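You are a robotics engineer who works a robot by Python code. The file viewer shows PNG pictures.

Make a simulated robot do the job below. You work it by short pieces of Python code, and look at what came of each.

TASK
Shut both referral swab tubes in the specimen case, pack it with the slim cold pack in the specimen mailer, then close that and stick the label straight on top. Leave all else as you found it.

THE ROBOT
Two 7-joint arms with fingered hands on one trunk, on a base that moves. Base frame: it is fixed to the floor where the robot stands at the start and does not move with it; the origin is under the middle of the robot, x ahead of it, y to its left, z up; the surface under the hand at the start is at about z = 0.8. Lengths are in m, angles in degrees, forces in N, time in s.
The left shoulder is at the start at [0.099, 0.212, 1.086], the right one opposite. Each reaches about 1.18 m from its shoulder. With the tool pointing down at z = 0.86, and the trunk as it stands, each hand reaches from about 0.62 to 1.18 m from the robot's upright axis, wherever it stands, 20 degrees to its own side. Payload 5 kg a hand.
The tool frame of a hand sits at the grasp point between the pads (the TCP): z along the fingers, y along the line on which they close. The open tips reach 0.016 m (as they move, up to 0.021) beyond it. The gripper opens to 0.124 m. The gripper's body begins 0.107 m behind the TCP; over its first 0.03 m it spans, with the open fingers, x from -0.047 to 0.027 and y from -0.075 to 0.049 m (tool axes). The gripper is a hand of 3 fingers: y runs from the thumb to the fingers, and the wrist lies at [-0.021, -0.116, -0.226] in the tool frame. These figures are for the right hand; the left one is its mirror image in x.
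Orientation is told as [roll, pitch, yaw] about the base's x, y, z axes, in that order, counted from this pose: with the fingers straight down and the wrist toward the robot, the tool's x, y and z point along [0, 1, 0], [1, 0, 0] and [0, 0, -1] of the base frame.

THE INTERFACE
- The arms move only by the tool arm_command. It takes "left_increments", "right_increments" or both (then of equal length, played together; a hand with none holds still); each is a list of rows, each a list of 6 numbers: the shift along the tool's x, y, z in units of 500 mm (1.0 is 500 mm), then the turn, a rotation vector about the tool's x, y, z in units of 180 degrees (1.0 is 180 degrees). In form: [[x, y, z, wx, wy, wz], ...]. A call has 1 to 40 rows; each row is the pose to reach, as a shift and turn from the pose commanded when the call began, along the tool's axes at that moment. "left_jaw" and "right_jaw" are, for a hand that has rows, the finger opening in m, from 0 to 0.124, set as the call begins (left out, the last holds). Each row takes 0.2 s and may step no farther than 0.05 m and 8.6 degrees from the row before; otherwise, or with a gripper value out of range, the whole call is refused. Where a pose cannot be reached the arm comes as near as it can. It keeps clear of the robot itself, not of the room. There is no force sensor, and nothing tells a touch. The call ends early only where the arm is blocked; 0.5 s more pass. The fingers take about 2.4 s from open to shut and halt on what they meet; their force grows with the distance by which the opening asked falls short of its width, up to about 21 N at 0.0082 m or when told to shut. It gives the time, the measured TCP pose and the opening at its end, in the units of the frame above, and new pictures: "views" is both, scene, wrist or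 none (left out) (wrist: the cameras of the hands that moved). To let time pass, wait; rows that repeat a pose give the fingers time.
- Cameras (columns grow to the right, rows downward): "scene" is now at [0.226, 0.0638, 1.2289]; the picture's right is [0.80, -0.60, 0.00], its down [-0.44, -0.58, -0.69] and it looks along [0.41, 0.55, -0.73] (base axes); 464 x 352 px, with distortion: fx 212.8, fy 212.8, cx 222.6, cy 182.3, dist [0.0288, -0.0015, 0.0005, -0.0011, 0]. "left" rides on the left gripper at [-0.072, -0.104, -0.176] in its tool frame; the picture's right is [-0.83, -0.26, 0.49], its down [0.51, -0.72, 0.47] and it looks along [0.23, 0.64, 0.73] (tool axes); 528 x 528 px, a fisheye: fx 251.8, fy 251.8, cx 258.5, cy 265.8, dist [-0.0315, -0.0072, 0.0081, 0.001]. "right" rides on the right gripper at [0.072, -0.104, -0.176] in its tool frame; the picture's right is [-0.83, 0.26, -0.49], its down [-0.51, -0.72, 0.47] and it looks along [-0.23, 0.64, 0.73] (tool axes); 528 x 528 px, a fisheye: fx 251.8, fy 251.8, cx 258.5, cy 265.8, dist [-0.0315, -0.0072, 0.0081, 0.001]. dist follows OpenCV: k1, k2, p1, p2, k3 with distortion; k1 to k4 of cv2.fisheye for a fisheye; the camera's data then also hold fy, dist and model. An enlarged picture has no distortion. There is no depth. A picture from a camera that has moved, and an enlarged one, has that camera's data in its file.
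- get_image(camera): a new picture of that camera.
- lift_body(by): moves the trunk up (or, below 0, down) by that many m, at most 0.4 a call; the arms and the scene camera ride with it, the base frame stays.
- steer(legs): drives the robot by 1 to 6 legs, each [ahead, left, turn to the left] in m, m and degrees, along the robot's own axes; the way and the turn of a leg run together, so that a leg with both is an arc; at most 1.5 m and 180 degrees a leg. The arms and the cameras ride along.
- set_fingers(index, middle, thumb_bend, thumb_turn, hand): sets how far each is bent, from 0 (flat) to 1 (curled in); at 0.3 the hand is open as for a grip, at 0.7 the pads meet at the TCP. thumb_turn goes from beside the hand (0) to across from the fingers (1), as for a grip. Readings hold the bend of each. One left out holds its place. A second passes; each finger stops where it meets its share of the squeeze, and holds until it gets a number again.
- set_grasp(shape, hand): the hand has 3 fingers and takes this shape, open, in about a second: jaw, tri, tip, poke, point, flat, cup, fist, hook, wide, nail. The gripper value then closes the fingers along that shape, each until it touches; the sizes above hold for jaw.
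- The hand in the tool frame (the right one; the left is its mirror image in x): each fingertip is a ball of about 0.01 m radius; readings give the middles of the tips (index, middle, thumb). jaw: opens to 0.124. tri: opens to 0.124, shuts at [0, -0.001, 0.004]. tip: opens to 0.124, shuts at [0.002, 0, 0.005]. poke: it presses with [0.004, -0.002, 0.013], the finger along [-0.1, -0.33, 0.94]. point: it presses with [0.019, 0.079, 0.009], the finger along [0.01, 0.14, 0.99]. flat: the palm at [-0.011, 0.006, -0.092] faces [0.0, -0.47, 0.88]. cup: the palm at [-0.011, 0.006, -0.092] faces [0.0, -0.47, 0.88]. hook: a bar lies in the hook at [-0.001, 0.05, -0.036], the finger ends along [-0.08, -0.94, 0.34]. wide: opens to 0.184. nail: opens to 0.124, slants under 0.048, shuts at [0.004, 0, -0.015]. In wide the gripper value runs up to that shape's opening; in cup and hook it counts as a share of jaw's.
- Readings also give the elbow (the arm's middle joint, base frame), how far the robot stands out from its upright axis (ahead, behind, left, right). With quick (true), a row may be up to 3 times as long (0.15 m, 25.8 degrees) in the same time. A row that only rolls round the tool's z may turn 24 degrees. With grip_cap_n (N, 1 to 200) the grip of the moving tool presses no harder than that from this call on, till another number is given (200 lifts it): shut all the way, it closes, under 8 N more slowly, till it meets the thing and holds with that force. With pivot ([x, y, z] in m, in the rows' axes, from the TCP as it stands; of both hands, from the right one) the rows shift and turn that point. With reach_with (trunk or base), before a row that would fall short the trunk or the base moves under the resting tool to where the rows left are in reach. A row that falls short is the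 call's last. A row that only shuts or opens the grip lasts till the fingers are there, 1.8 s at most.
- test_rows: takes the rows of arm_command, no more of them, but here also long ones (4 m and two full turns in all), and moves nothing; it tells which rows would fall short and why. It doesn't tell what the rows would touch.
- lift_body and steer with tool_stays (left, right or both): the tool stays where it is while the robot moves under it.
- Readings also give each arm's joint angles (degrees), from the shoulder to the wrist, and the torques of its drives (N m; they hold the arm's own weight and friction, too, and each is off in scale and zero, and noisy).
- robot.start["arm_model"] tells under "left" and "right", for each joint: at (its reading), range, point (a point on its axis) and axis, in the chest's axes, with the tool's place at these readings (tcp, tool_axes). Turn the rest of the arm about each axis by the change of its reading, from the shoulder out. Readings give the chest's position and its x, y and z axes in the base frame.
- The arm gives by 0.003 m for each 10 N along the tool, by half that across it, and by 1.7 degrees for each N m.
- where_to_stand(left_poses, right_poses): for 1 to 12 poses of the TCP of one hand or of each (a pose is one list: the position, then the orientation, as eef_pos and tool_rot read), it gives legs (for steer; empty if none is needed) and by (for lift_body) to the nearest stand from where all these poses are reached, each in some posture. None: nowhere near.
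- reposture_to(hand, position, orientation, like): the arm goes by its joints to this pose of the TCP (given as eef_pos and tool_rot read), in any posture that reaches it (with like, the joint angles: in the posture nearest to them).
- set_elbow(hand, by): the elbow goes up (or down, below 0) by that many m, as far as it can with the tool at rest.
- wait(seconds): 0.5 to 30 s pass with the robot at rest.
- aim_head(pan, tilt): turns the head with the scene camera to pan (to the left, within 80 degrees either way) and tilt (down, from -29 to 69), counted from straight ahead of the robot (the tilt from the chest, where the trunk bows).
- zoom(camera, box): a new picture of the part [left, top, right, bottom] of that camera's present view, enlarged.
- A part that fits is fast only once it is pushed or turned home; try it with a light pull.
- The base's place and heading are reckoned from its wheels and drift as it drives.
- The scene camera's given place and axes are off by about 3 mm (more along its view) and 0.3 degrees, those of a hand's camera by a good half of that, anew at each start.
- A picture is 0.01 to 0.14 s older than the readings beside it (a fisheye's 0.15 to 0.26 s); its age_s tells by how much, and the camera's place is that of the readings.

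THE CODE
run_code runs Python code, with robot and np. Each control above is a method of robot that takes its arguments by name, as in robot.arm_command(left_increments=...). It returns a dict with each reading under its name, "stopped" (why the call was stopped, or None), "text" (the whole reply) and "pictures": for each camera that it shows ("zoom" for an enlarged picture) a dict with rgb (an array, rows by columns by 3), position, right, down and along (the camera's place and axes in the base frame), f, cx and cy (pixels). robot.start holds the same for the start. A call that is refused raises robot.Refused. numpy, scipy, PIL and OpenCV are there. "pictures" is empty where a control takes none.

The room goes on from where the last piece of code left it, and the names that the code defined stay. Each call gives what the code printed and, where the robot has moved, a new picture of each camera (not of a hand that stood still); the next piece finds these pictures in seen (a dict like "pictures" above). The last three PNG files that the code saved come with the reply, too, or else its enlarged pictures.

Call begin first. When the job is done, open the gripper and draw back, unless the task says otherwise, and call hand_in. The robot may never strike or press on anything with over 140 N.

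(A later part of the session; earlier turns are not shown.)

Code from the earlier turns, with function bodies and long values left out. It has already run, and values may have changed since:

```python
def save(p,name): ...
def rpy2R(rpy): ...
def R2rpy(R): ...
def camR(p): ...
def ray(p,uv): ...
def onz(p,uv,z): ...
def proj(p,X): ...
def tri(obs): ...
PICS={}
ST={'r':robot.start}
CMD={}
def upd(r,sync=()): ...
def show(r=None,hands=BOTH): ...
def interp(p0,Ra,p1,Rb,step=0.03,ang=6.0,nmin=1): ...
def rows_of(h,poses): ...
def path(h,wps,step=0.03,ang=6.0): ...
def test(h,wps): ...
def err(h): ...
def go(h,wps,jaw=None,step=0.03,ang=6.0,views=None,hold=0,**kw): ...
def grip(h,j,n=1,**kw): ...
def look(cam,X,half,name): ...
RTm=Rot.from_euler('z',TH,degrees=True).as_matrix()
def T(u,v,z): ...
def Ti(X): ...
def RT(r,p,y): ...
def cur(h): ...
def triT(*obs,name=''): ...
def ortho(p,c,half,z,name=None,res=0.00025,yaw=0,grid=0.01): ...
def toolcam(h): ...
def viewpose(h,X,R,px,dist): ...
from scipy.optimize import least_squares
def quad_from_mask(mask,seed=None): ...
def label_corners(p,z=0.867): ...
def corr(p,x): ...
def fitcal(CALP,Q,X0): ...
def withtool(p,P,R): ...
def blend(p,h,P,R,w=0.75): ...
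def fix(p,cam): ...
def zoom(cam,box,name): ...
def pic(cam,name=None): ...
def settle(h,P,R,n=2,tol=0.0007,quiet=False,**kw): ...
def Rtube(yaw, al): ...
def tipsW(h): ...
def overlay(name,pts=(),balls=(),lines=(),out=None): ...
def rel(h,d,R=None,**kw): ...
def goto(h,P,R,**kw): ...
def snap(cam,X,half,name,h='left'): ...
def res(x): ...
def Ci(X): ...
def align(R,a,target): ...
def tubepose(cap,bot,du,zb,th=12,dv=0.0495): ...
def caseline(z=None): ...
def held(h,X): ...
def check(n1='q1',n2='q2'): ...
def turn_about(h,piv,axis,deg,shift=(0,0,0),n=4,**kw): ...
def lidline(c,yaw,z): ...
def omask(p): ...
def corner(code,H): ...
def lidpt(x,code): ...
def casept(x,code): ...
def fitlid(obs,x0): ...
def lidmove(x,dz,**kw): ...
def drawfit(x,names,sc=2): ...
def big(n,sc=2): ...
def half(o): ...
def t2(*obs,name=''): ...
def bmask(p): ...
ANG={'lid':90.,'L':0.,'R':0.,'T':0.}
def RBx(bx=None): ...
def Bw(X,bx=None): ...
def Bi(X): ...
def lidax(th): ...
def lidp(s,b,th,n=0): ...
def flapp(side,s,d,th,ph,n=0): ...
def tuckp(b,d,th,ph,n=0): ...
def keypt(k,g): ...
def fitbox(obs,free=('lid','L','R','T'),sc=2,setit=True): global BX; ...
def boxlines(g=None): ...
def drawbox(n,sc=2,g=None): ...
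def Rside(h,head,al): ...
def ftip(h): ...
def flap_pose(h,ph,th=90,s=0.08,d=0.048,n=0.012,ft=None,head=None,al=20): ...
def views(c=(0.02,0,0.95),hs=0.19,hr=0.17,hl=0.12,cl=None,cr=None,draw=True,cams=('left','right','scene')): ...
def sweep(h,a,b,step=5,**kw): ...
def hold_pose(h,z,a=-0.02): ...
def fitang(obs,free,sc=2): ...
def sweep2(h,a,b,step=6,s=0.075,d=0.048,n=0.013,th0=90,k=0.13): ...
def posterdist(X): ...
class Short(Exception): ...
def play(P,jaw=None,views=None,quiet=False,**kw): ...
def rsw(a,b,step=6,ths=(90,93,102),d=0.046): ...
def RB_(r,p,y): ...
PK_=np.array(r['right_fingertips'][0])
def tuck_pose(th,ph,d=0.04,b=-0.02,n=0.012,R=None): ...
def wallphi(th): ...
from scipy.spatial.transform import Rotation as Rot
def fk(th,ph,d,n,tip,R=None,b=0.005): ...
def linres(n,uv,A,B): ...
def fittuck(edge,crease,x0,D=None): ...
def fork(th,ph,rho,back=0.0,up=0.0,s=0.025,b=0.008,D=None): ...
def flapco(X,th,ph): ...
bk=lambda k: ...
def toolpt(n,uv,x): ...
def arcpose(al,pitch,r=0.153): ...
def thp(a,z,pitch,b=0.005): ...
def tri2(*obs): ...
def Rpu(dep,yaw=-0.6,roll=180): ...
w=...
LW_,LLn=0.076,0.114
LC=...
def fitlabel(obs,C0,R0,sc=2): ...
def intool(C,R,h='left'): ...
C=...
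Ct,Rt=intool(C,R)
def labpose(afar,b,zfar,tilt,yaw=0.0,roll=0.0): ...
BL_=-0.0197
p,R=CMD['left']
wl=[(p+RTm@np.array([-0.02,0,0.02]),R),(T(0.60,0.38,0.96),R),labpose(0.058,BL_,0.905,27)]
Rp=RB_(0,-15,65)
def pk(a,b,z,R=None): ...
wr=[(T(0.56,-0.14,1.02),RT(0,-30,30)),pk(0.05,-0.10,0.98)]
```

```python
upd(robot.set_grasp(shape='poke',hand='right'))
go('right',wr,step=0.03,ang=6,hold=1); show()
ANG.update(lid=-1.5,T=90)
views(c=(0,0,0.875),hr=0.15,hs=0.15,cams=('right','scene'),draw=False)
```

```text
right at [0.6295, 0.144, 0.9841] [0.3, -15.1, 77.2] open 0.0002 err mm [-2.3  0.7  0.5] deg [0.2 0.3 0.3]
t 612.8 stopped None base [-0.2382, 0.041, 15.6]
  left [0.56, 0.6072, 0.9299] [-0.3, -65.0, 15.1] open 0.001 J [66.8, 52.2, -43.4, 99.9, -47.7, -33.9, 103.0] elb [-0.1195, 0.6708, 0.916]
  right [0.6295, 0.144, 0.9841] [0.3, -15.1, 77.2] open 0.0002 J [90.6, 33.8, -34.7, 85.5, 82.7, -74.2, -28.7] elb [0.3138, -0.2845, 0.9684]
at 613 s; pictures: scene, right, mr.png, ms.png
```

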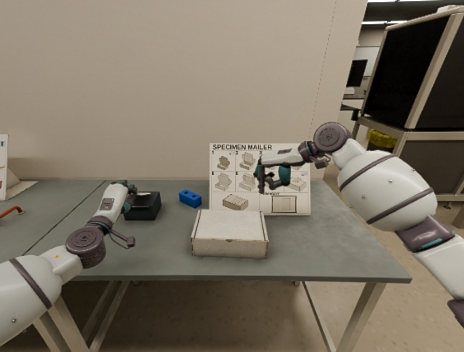

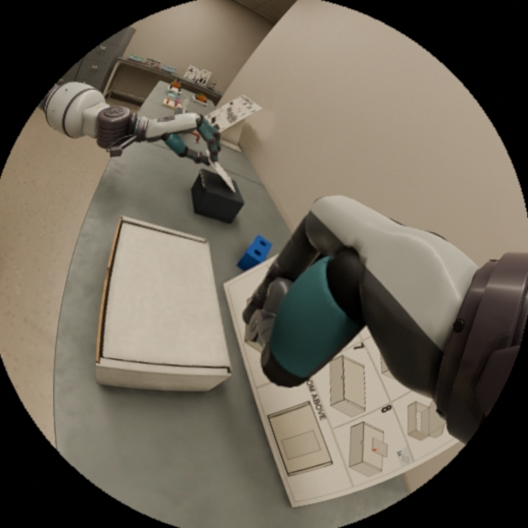

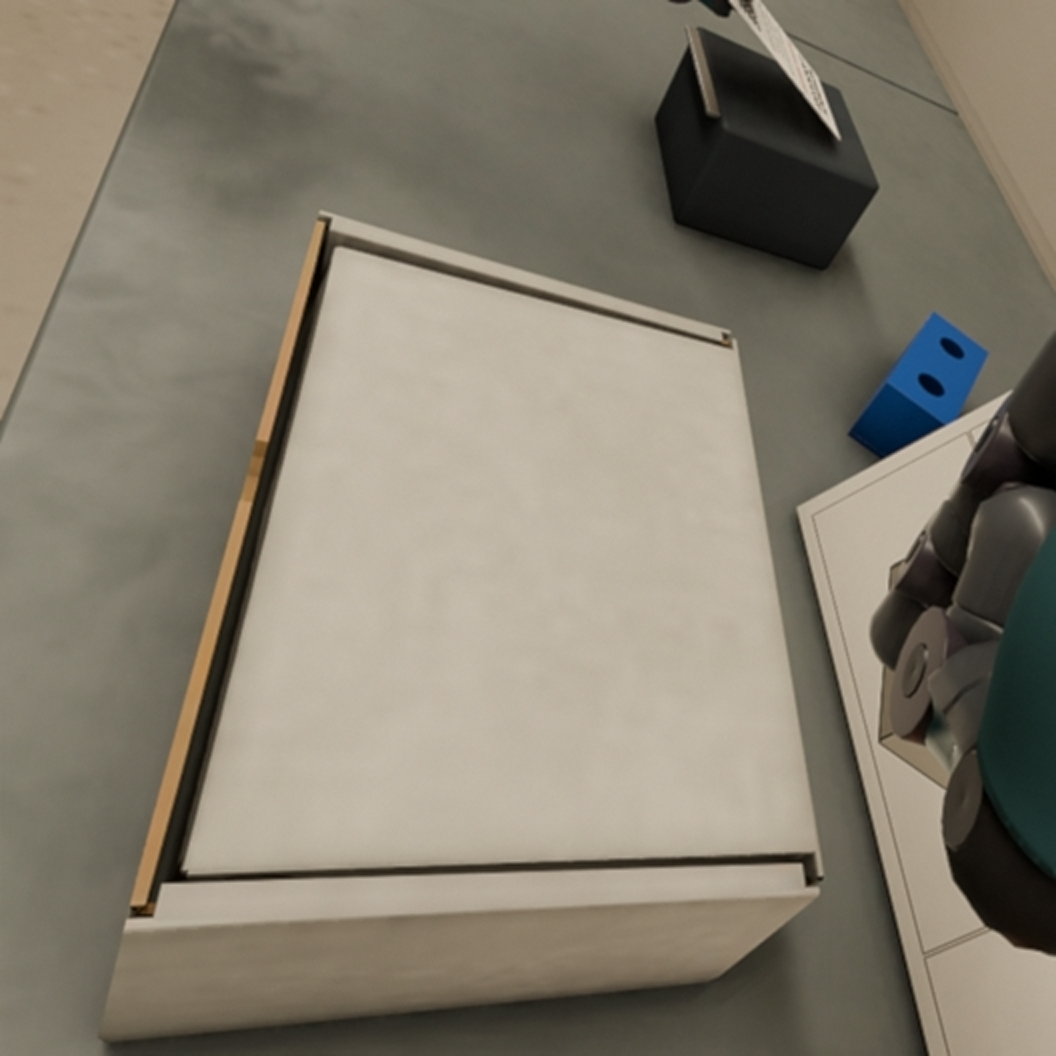

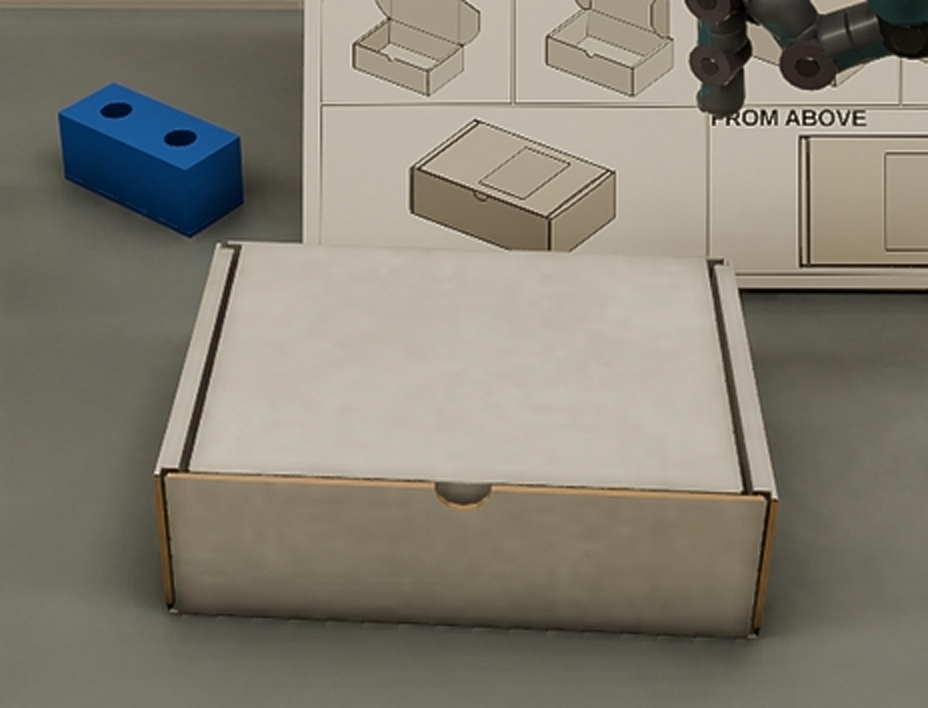

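```python
fitbox({'ms':{'ftL':(153,472),'ftR':(779,500),'fbR':(759,637),'fbL':(169,610),'btL':(217,242),'btR':(733,260),'notchL':(435,483),'notchR':(492,486),'lidL':(191,471),'lidR':(741,492)},
        'mr':{'ftL':(320,211),'ftR':(125,922),'btL':(730,331),'btR':(819,890),'lidL':(335,247),'lidR':(186,872),'notchL':(263,441),'notchR':(246,503)}},free=('lid',))
p,R=CMD['left']
wl=[(p+RTm@np.array([-0.02,0,0.02]),R),(T(0.60,0.38,0.96),R),labpose(0.058,BL_,0.905,27)]
go('left',wl,step=0.025,ang=4,hold=2); show()
views(c=(0,-0.01,0.89),hr=0.15,hs=0.15,hl=0.1,draw=False)
```

```text
box [ 0.6006  0.0798 -3.4036] {'lid': -2.2, 'L': 96.0, 'R': 95.2, 'T': 90.0} rms mm 0.9 max 2.8
left at [0.5271, 0.212, 0.9526] [-2.1, -65.2, 14.5] open 0.0004 err mm [-0.9  1.2 -1.2] deg [-0.1 -0.4  0.1]
t 617.7 stopped None base [-0.2381, 0.0411, 15.6]
  left [0.5271, 0.212, 0.9526] [-2.1, -65.2, 14.5] open 0.0004 J [69.5, 24.9, -59.6, 117.1, -47.3, -65.7, 74.1] elb [0.0159, 0.5096, 0.8125]
  right [0.63, 0.1444, 0.9838] [0.3, -15.1, 77.1] open 0.0002 J [90.7, 33.8, -34.7, 85.5, 82.7, -74.2, -28.6] elb [0.3138, -0.2845, 0.9684]
at 618 s; pictures: scene, left, ml.png, mr.png, ms.png
```

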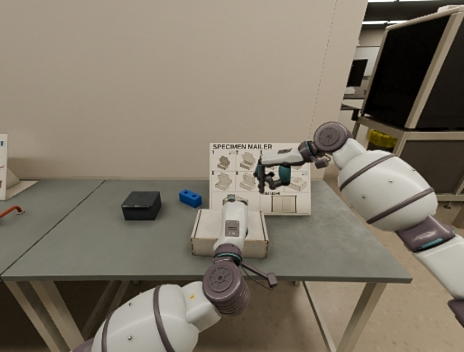

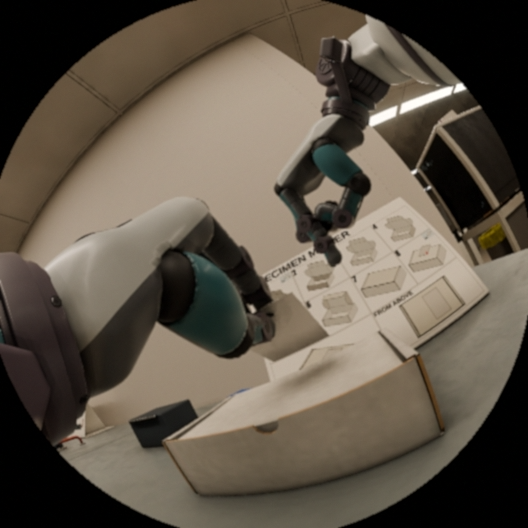

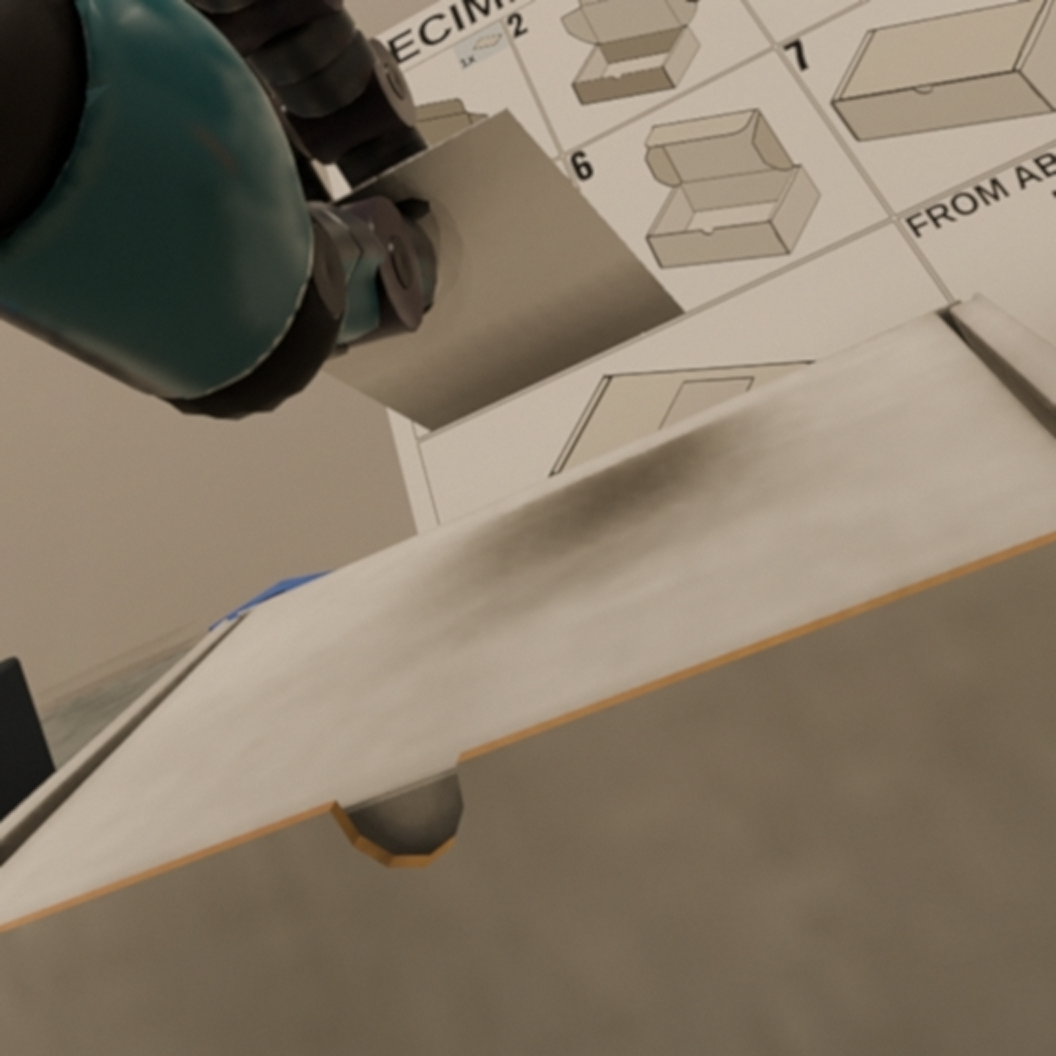

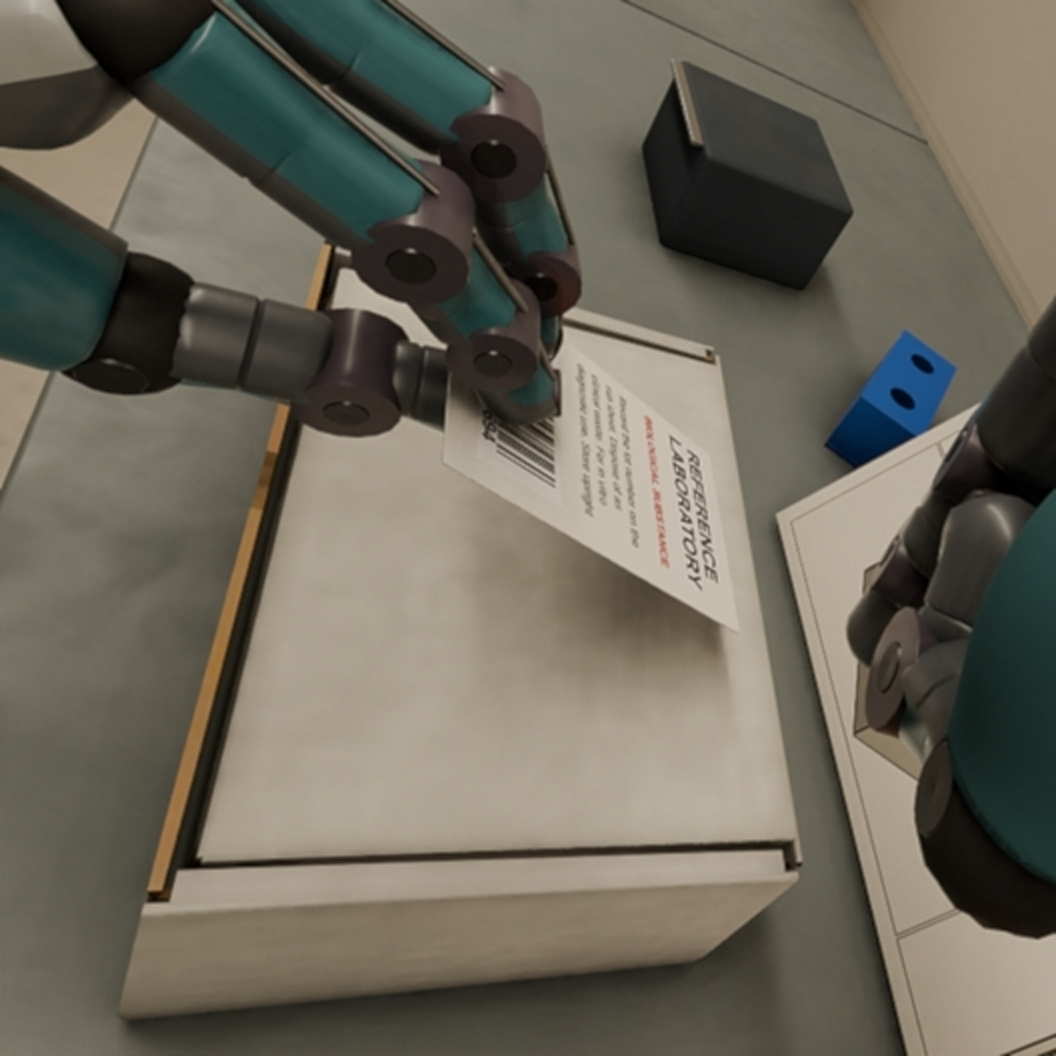

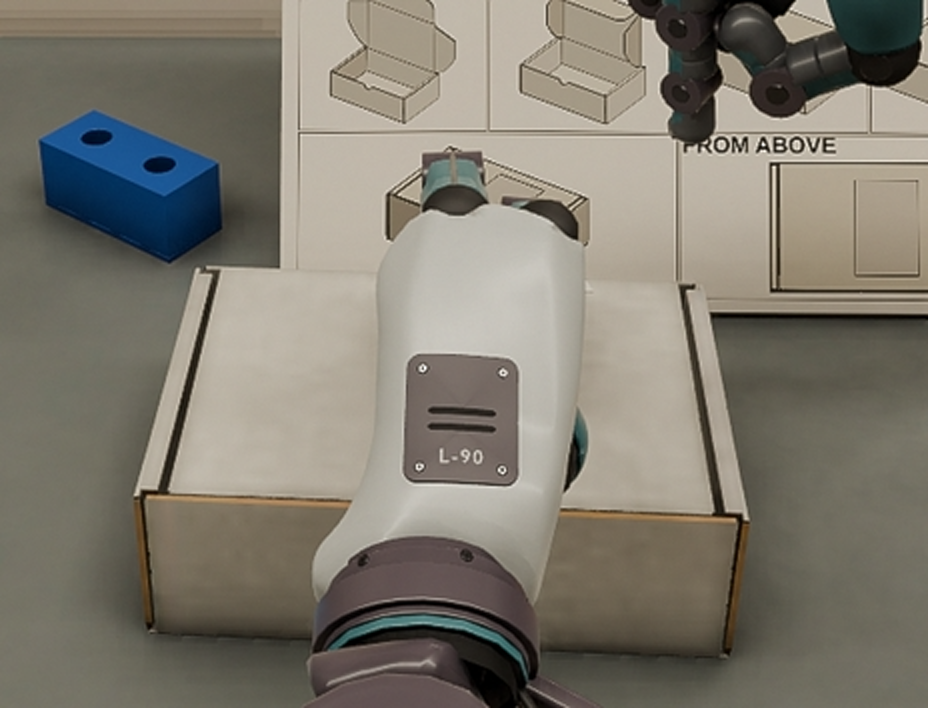

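```python
fitbox({'mr':{'ftL':(329,243),'ftR':(143,906),'btL':(716,346),'btR':(798,876),'lidR':(200,859),'notchL':(272,453),'notchR':(256,509)},
        'ml':{'notchL':(334,804),'notchR':(459,757),'btR':(979,295)},
        'ms':{'ftL':(134,493),'ftR':(750,519),'fbR':(731,656),'fbL':(150,631),'btL':(196,267),'btR':(704,285)}},free=())
r=ST['r']; Rm=rpy2R(r['left_tool_rot']); C0=np.array(r['left_eef_pos'])+Rm@Ct; R0=Rm@Rt
def rep(C,R):
    print('far mid',Bi(C+R@[LLn/2,0,0]).round(4),'near mid',Bi(C-R@[LLn/2,0,0]).round(4),'roll,tilt,yaw',Rot.from_matrix(RBx().T@R).as_euler('xyz',degrees=True).round(2))
rep(C0,R0)
C,R=fitlabel({'ml':{'NR':(507,109),'FR':(685,313),'FL':(431,432)},'mr':{'NR':(442,461),'FR':(739,631)},'ms':{'NR':(594,290)}},C0,R0); rep(C,R)
look('right',C,0.075,'a'); big('a')
print({k:((proj(PICS['a'],C+R@v)+0.5)*2-0.5).round() for k,v in LC.items()})
```

```text
box [ 0.601   0.0793 -3.306 ] {'lid': -2.2, 'L': 96.0, 'R': 95.2, 'T': 90.0} rms mm 1.2 max 3.3
far mid [ 0.0572 -0.018   0.9043] near mid [-0.0446 -0.0178  0.9555] roll,tilt,yaw [-0.21 26.68 -0.12]
res mm [-0.4 -0.2 -0.5 -0.2 -0.4  0.1 -0.3  0.9 -0.   0.9 -0.6 -0.4]
far mid [ 0.054  -0.0161  0.9014] near mid [-0.046 -0.018  0.956] roll,tilt,yaw [-0.48 28.65  1.06]
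{'NL': array([ 430., -974.]), 'NR': array([1113., -603.]), 'FR': array([ -148., -1528.]), 'FL': array([-1702., -2334.])}
at 618 s; pictures: a.png
```

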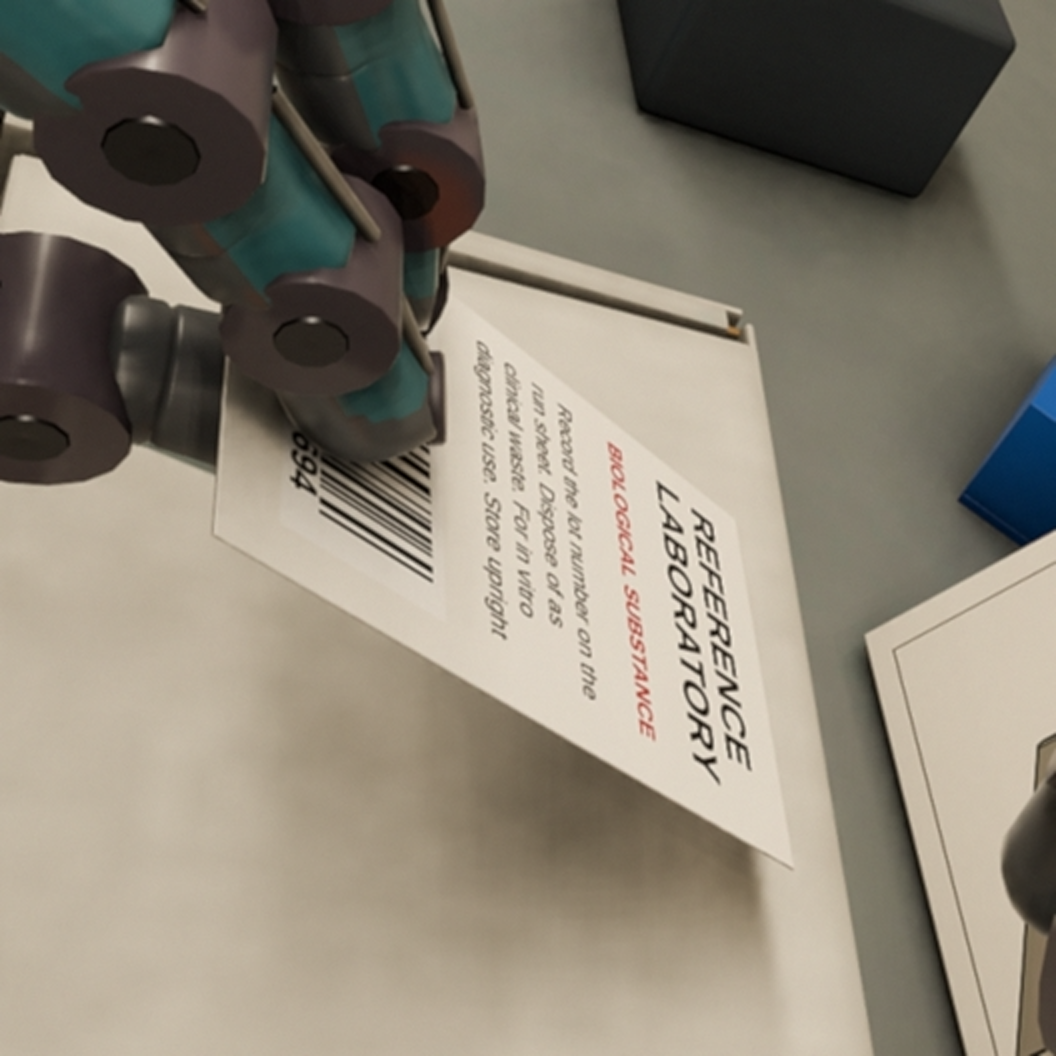

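```python
p=PICS['a']; print(p['position'],p['f'],p['cx'],C,proj(p,C), PICS['mr']['position'])
```

```text
[0.6907 0.1369 0.8833] 900.1 559.8 [0.5655 0.2212 0.9287] [ 143.2788 -555.7502] [0.5284 0.0177 1.1266]
at 618 s; pictures: none, as the robot has not moved
```

```python
R0=np.array([[0,1,0],[1,0,0],[0,0,-1.]])
print(err('left'),err('right'))
look('right',C,0.075,'a'); big('a')
print({k:((proj(PICS['a'],C+R@v)+0.5)*2-0.5).round() for k,v in LC.items()})
look('left',C,0.06,'b'); big('b')
print({k:((proj(PICS['b'],C+R@v)+0.5)*2-0.5).round() for k,v in LC.items()})
```

```text
(array([-0.0009,  0.0012, -0.0012]), array([-0.1132, -0.3523,  0.0664])) (array([-0.0018,  0.0011,  0.0002]), array([0.1624, 0.2599, 0.1827]))
{'NL': array([239., 134.]), 'NR': array([209., 539.]), 'FR': array([791., 868.]), 'FL': array([732., 520.])}
{'NL': array([-21., 471.]), 'NR': array([608., 130.]), 'FR': array([945., 516.]), 'FL': array([465., 744.])}
at 618 s; pictures: a.png, b.png
```

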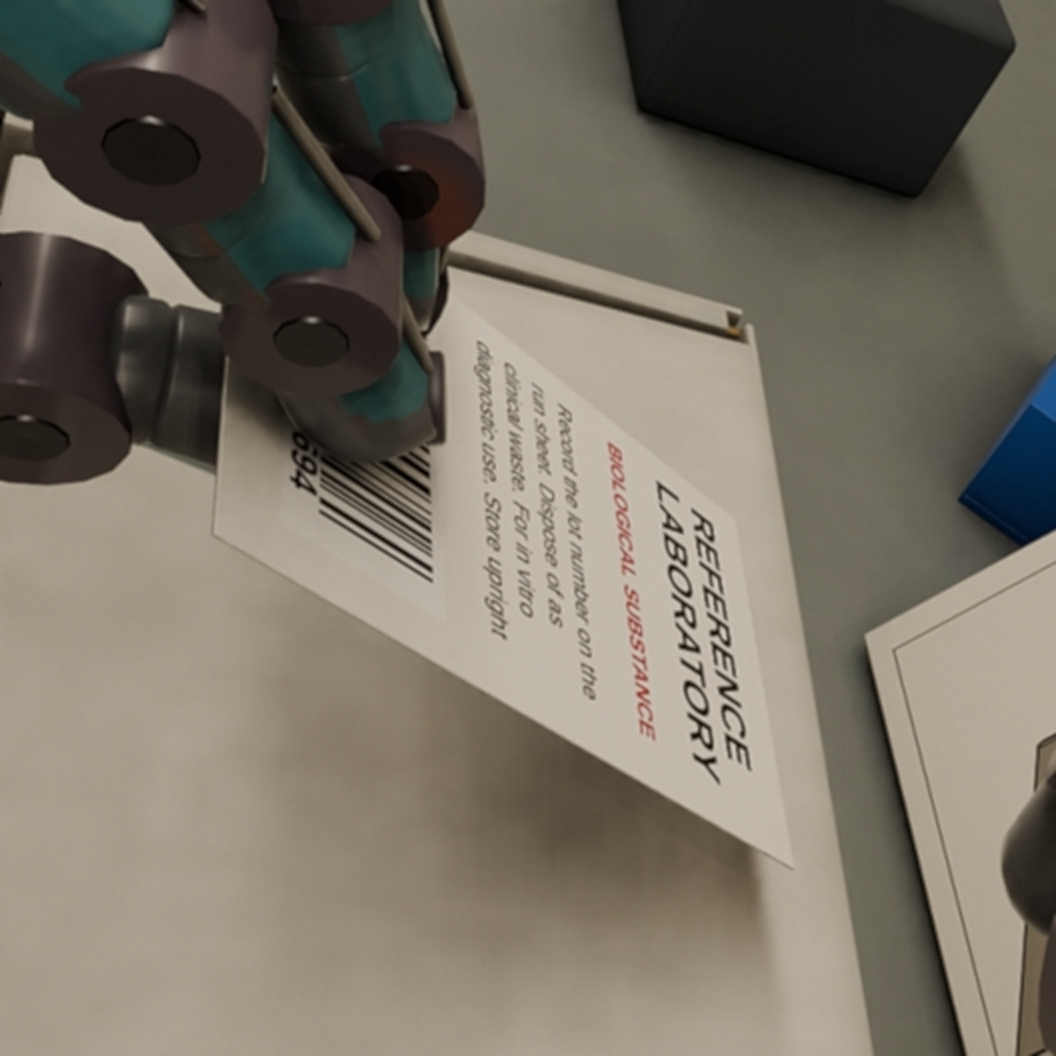

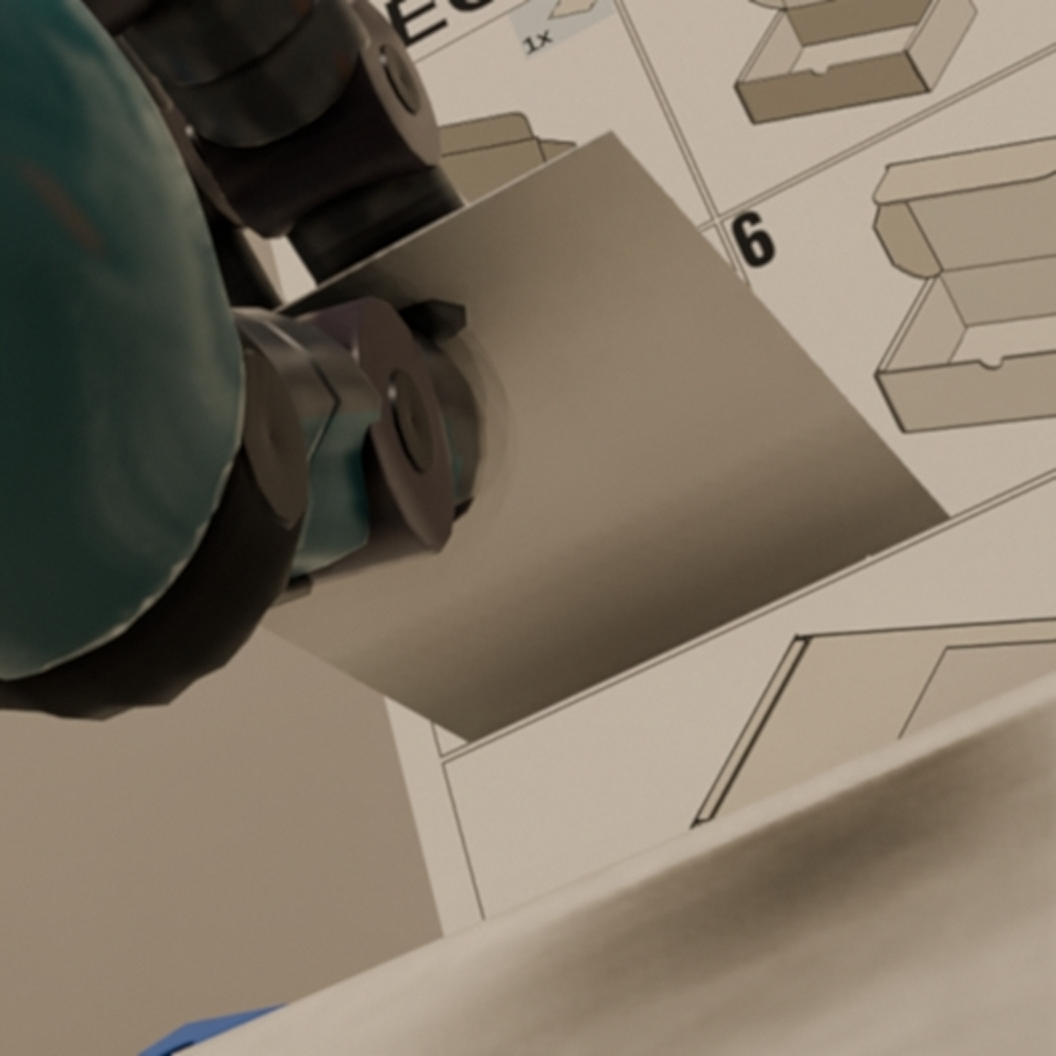

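```python
C,R=fitlabel({'a':{'NR':(214,535),'FR':(793,868),'FL':(734,518)},'b':{'NR':(612,130),'FR':(950,517),'FL':(470,743)}},C,R); rep(C,R)
Ct,Rt=intool(C,R); print(Ct,Rt.round(3))
goto('left',*labpose(0.0575,BL_,0.884,28.5),step=0.006,hold=2)
r=ST['r']; Rm=rpy2R(r['left_tool_rot']); C=np.array(r['left_eef_pos'])+Rm@Ct; R=Rm@Rt; rep(C,R)
look('right',Bw([0.01,-0.02,0.89]),0.11,'a'); big('a')
print({k:((proj(PICS['a'],C+R@v)+0.5)*2-0.5).round() for k,v in LC.items()})
look('left',Bw([0.01,-0.02,0.89]),0.11,'b'); big('b')
print({k:((proj(PICS['b'],C+R@v)+0.5)*2-0.5).round() for k,v in LC.items()})
for n in 'ab': print({k:((proj(PICS[n],Bw(keypt(k,ANG)))+0.5)*2-0.5).round() for k in ('ftL','ftR','btL','btR','notchL','notchR','lidL','lidR')})
```

```text
res mm [-0.   0.4 -0.1  0.3  0.1  0.6 -0.3 -0.1 -0.4 -0.  -0.4 -0.1]
far mid [ 0.0544 -0.0162  0.9013] near mid [-0.0454 -0.018   0.9563] roll,tilt,yaw [-0.29 28.86  1.01]
[ 0.0009 -0.0049  0.0462] [[ 0.017  1.    -0.003]
 [-0.071  0.004  0.997]
 [ 0.997 -0.016  0.071]]
left at [0.5301, 0.2108, 0.9347] [-1.9, -65.1, 13.5] open 0.0003 err mm [-1.   1.3 -1.3] deg [-0.4  0.1  0.4]
far mid [ 0.057  -0.0192  0.8832] near mid [-0.0428 -0.0196  0.9384] roll,tilt,yaw [-0.2  28.96  0.23]
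{'NL': array([355., 174.]), 'NR': array([324., 467.]), 'FR': array([733., 682.]), 'FL': array([700., 431.])}
{'NL': array([187., 400.]), 'NR': array([506., 228.]), 'FR': array([678., 426.]), 'FL': array([434., 541.])}
{'ftL': array([178.,  65.]), 'ftR': array([ -84., 1014.]), 'btL': array([720., 224.]), 'btR': array([834., 970.]), 'notchL': array([103., 367.]), 'notchR': array([ 82., 448.]), 'lidL': array([192., 112.]), 'lidR': array([-19., 939.])}
{'ftL': array([-219.,  990.]), 'ftR': array([1097.,  436.]), 'btL': array([195., 676.]), 'btR': array([909., 348.]), 'notchL': array([274., 779.]), 'notchR': array([391., 730.]), 'lidL': array([-137.,  975.]), 'lidR': array([1011.,  498.])}
at 619 s; pictures: scene, left, a.png, b.png
```

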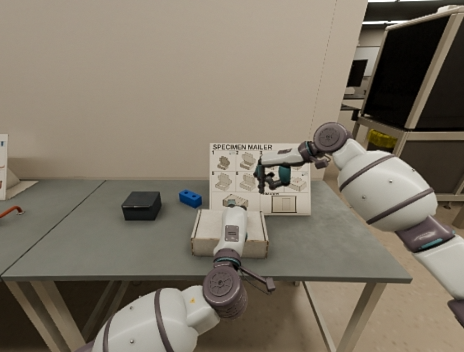

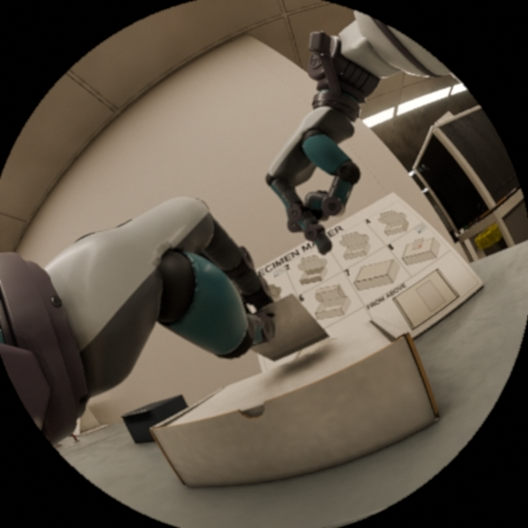

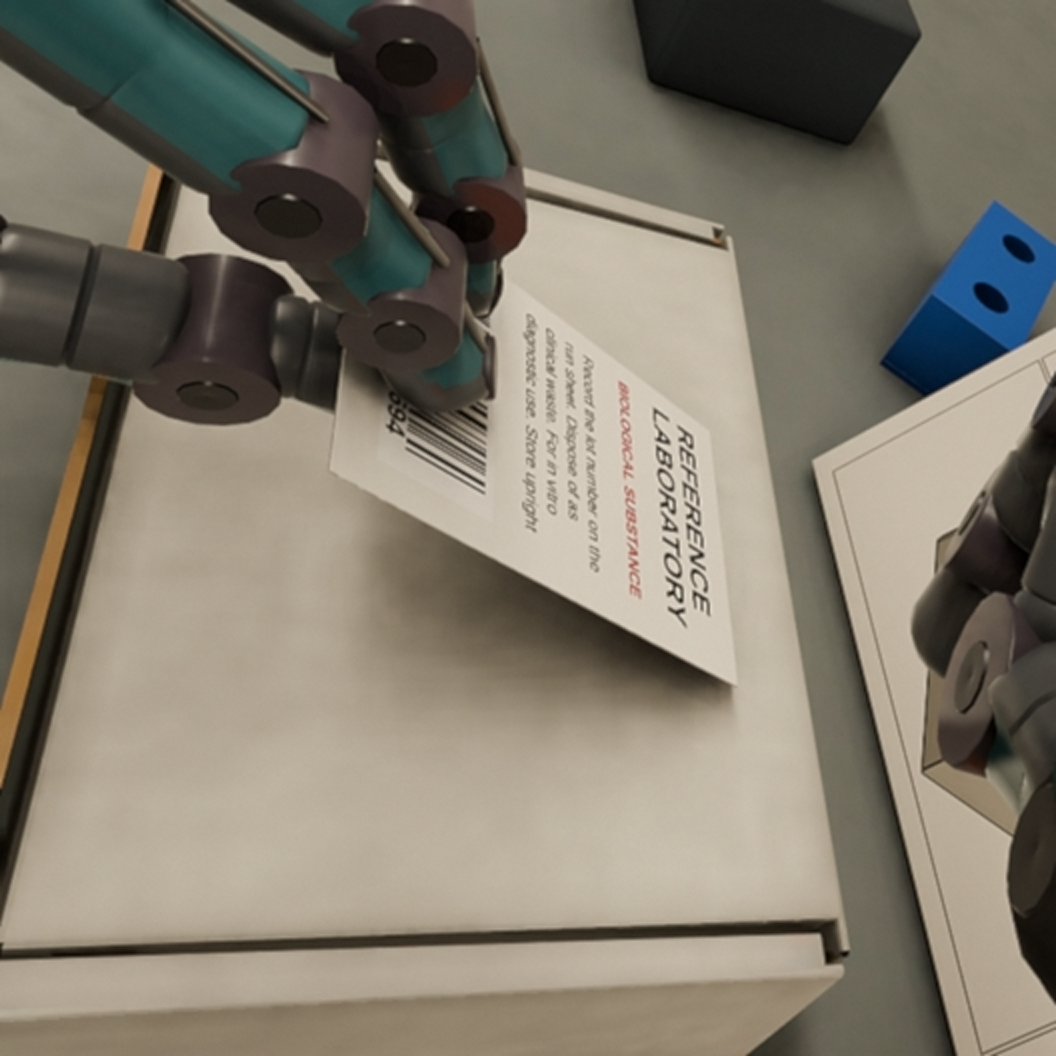

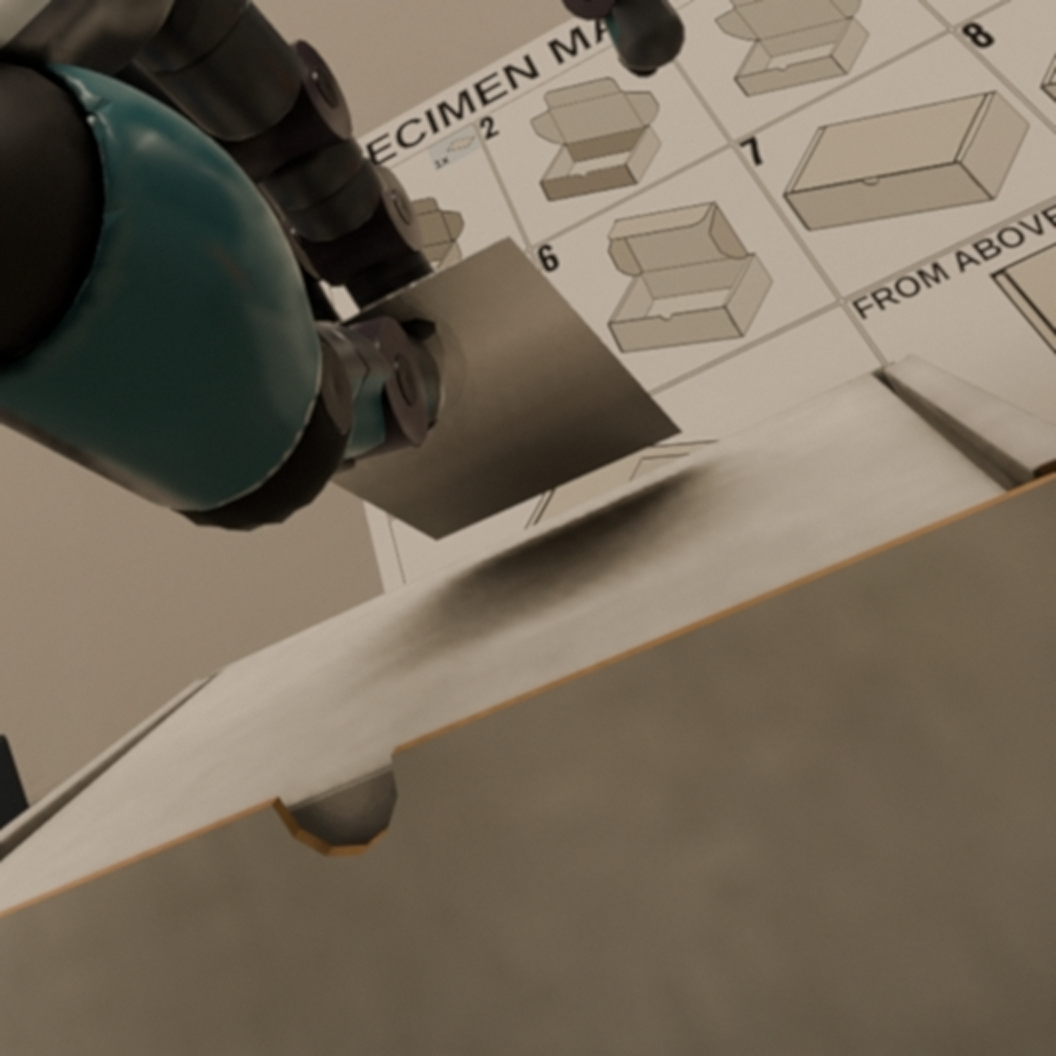

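```python
def relfit(lab,box,C,R):
    names=list(lab)
    def res(x):
        Cc=C+x[:3]; Rc=Rot.from_rotvec(x[3:6]).as_matrix()@R; out=[]
        for i,n in enumerate(names):
            p=PICS[n]; t=x[6+6*i:9+6*i]; Q=Rot.from_rotvec(x[9+6*i:12+6*i]).as_matrix()
            def e(X,uv):
                X=p['position']+Q@(X+t-p['position']); dep=(X-p['position'])@p['along']
                return list((proj(p,X)-((np.array(uv)+0.5)/2-0.5))/p['f']*dep*1000)
            for k,uv in lab[n].items(): out+=[2*v for v in e(Cc+Rc@LC[k],uv)]
            for k,uv in box[n].items(): out+=e(Bw(keypt(k,ANG)),uv)
            out+=list(t/0.002)+list(x[9+6*i:12+6*i]/0.005)
        return np.array(out)
    s=least_squares(res,np.zeros(6+6*len(names)),x_scale=0.001); print('rms',np.sqrt((s.fun**2).mean()).round(2),'cam offs',s.x[6:].round(4))
    return C+s.x[:3],Rot.from_rotvec(s.x[3:6]).as_matrix()@R
look('right',Bw([0.0,-0.01,0.88]),0.16,'c'); big('c')
print({k:((proj(PICS['c'],C+R@v)+0.5)*2-0.5).round() for k,v in LC.items()})
print({k:((proj(PICS['c'],Bw(keypt(k,ANG)))+0.5)*2-0.5).round() for k in ('ftL','ftR','btL','btR','notchL','notchR','lidL','lidR')})
C1,R1=relfit({'a':{'NR':(330,469),'FR':(736,686),'FL':(707,431)},'b':{'NR':(510,238),'FR':(681,431),'FL':(438,540)}},
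             {'a':{'btL':(722,224),'btR':(843,968),'notchL':(99,375)},'b':{'notchL':(277,800),'notchR':(393,751),'btR':(912,354),'btL':(200,678)}},C,R)
rep(C1,R1)
```

```text
{'NL': array([462., 294.]), 'NR': array([441., 491.]), 'FR': array([717., 637.]), 'FL': array([695., 467.])}
{'ftL': array([343., 220.]), 'ftR': array([166., 861.]), 'btL': array([708., 328.]), 'btR': array([786., 832.]), 'notchL': array([292., 424.]), 'notchR': array([278., 479.]), 'lidL': array([352., 252.]), 'lidR': array([210., 811.])}
rms 0.58 cam offs [ 0.0005 -0.0005  0.0005 -0.0012 -0.0023  0.003  -0.0001  0.0011 -0.0028  0.0011 -0.0034 -0.003 ]
far mid [ 0.0577 -0.0198  0.8839] near mid [-0.0419 -0.0199  0.9394] roll,tilt,yaw [ 0.82 29.11  0.03]
at 619 s; pictures: c.png
```

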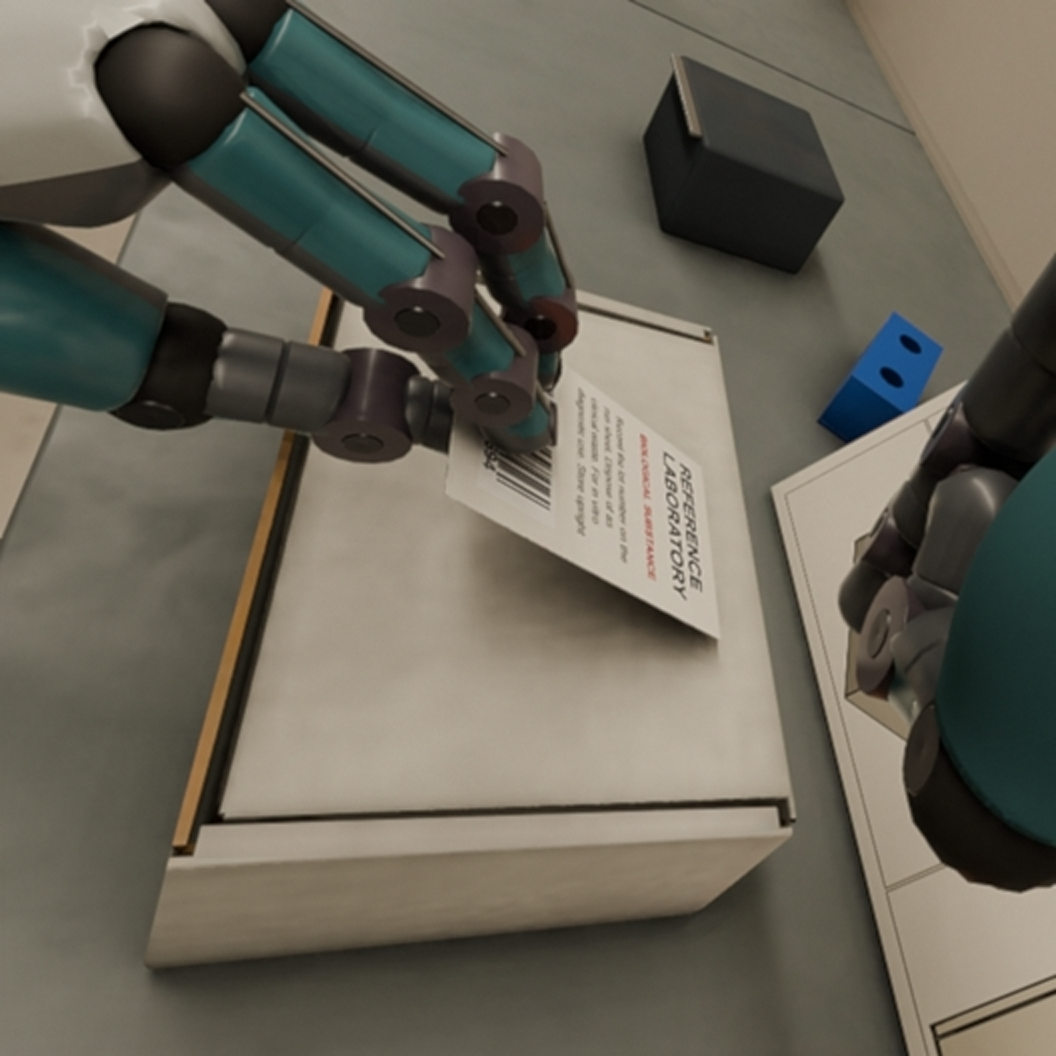

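```python
p,R=CMD['left']
pt=p+np.array([0,0,-0.0075])
w=[(pt,R)]+[(pt+RBx()@np.array([-0.1*(np.cos(np.radians(t))-np.cos(np.radians(29))),0,0.1*(np.sin(np.radians(t))-np.sin(np.radians(29)))]),R) for t in (27,25,23,21)]
go('left',w[:1],step=0.002,hold=2)
look('left',Bw([0.03,-0.02,0.885]),0.08,'b0'); big('b0')
go('left',w[1:],step=0.002,hold=2)
print([Bi(X).round(4) for X in tipsW('left')])
look('right',Bw([0.0,-0.01,0.88]),0.16,'c'); big('c')
look('left',Bw([0.01,-0.02,0.89]),0.11,'b'); big('b')
```

```text
left at [0.5318, 0.2107, 0.9299] [-2.0, -65.2, 13.7] open 0.0003 err mm [0.7 1.2 1.4] deg [-0.4 -0.   0.5]
left at [0.5261, 0.2104, 0.9138] [-2.0, -65.2, 13.6] open 0.0002 err mm [ 0.8  2.1 -2. ] deg [-0.4 -0.   0.4]
[array([-0.0285, -0.0283,  0.9197]), array([-0.0288, -0.0041,  0.9202]), array([-0.0376, -0.019 ,  0.9044])]
at 622 s; pictures: scene, left, b0.png, c.png, b.png
```

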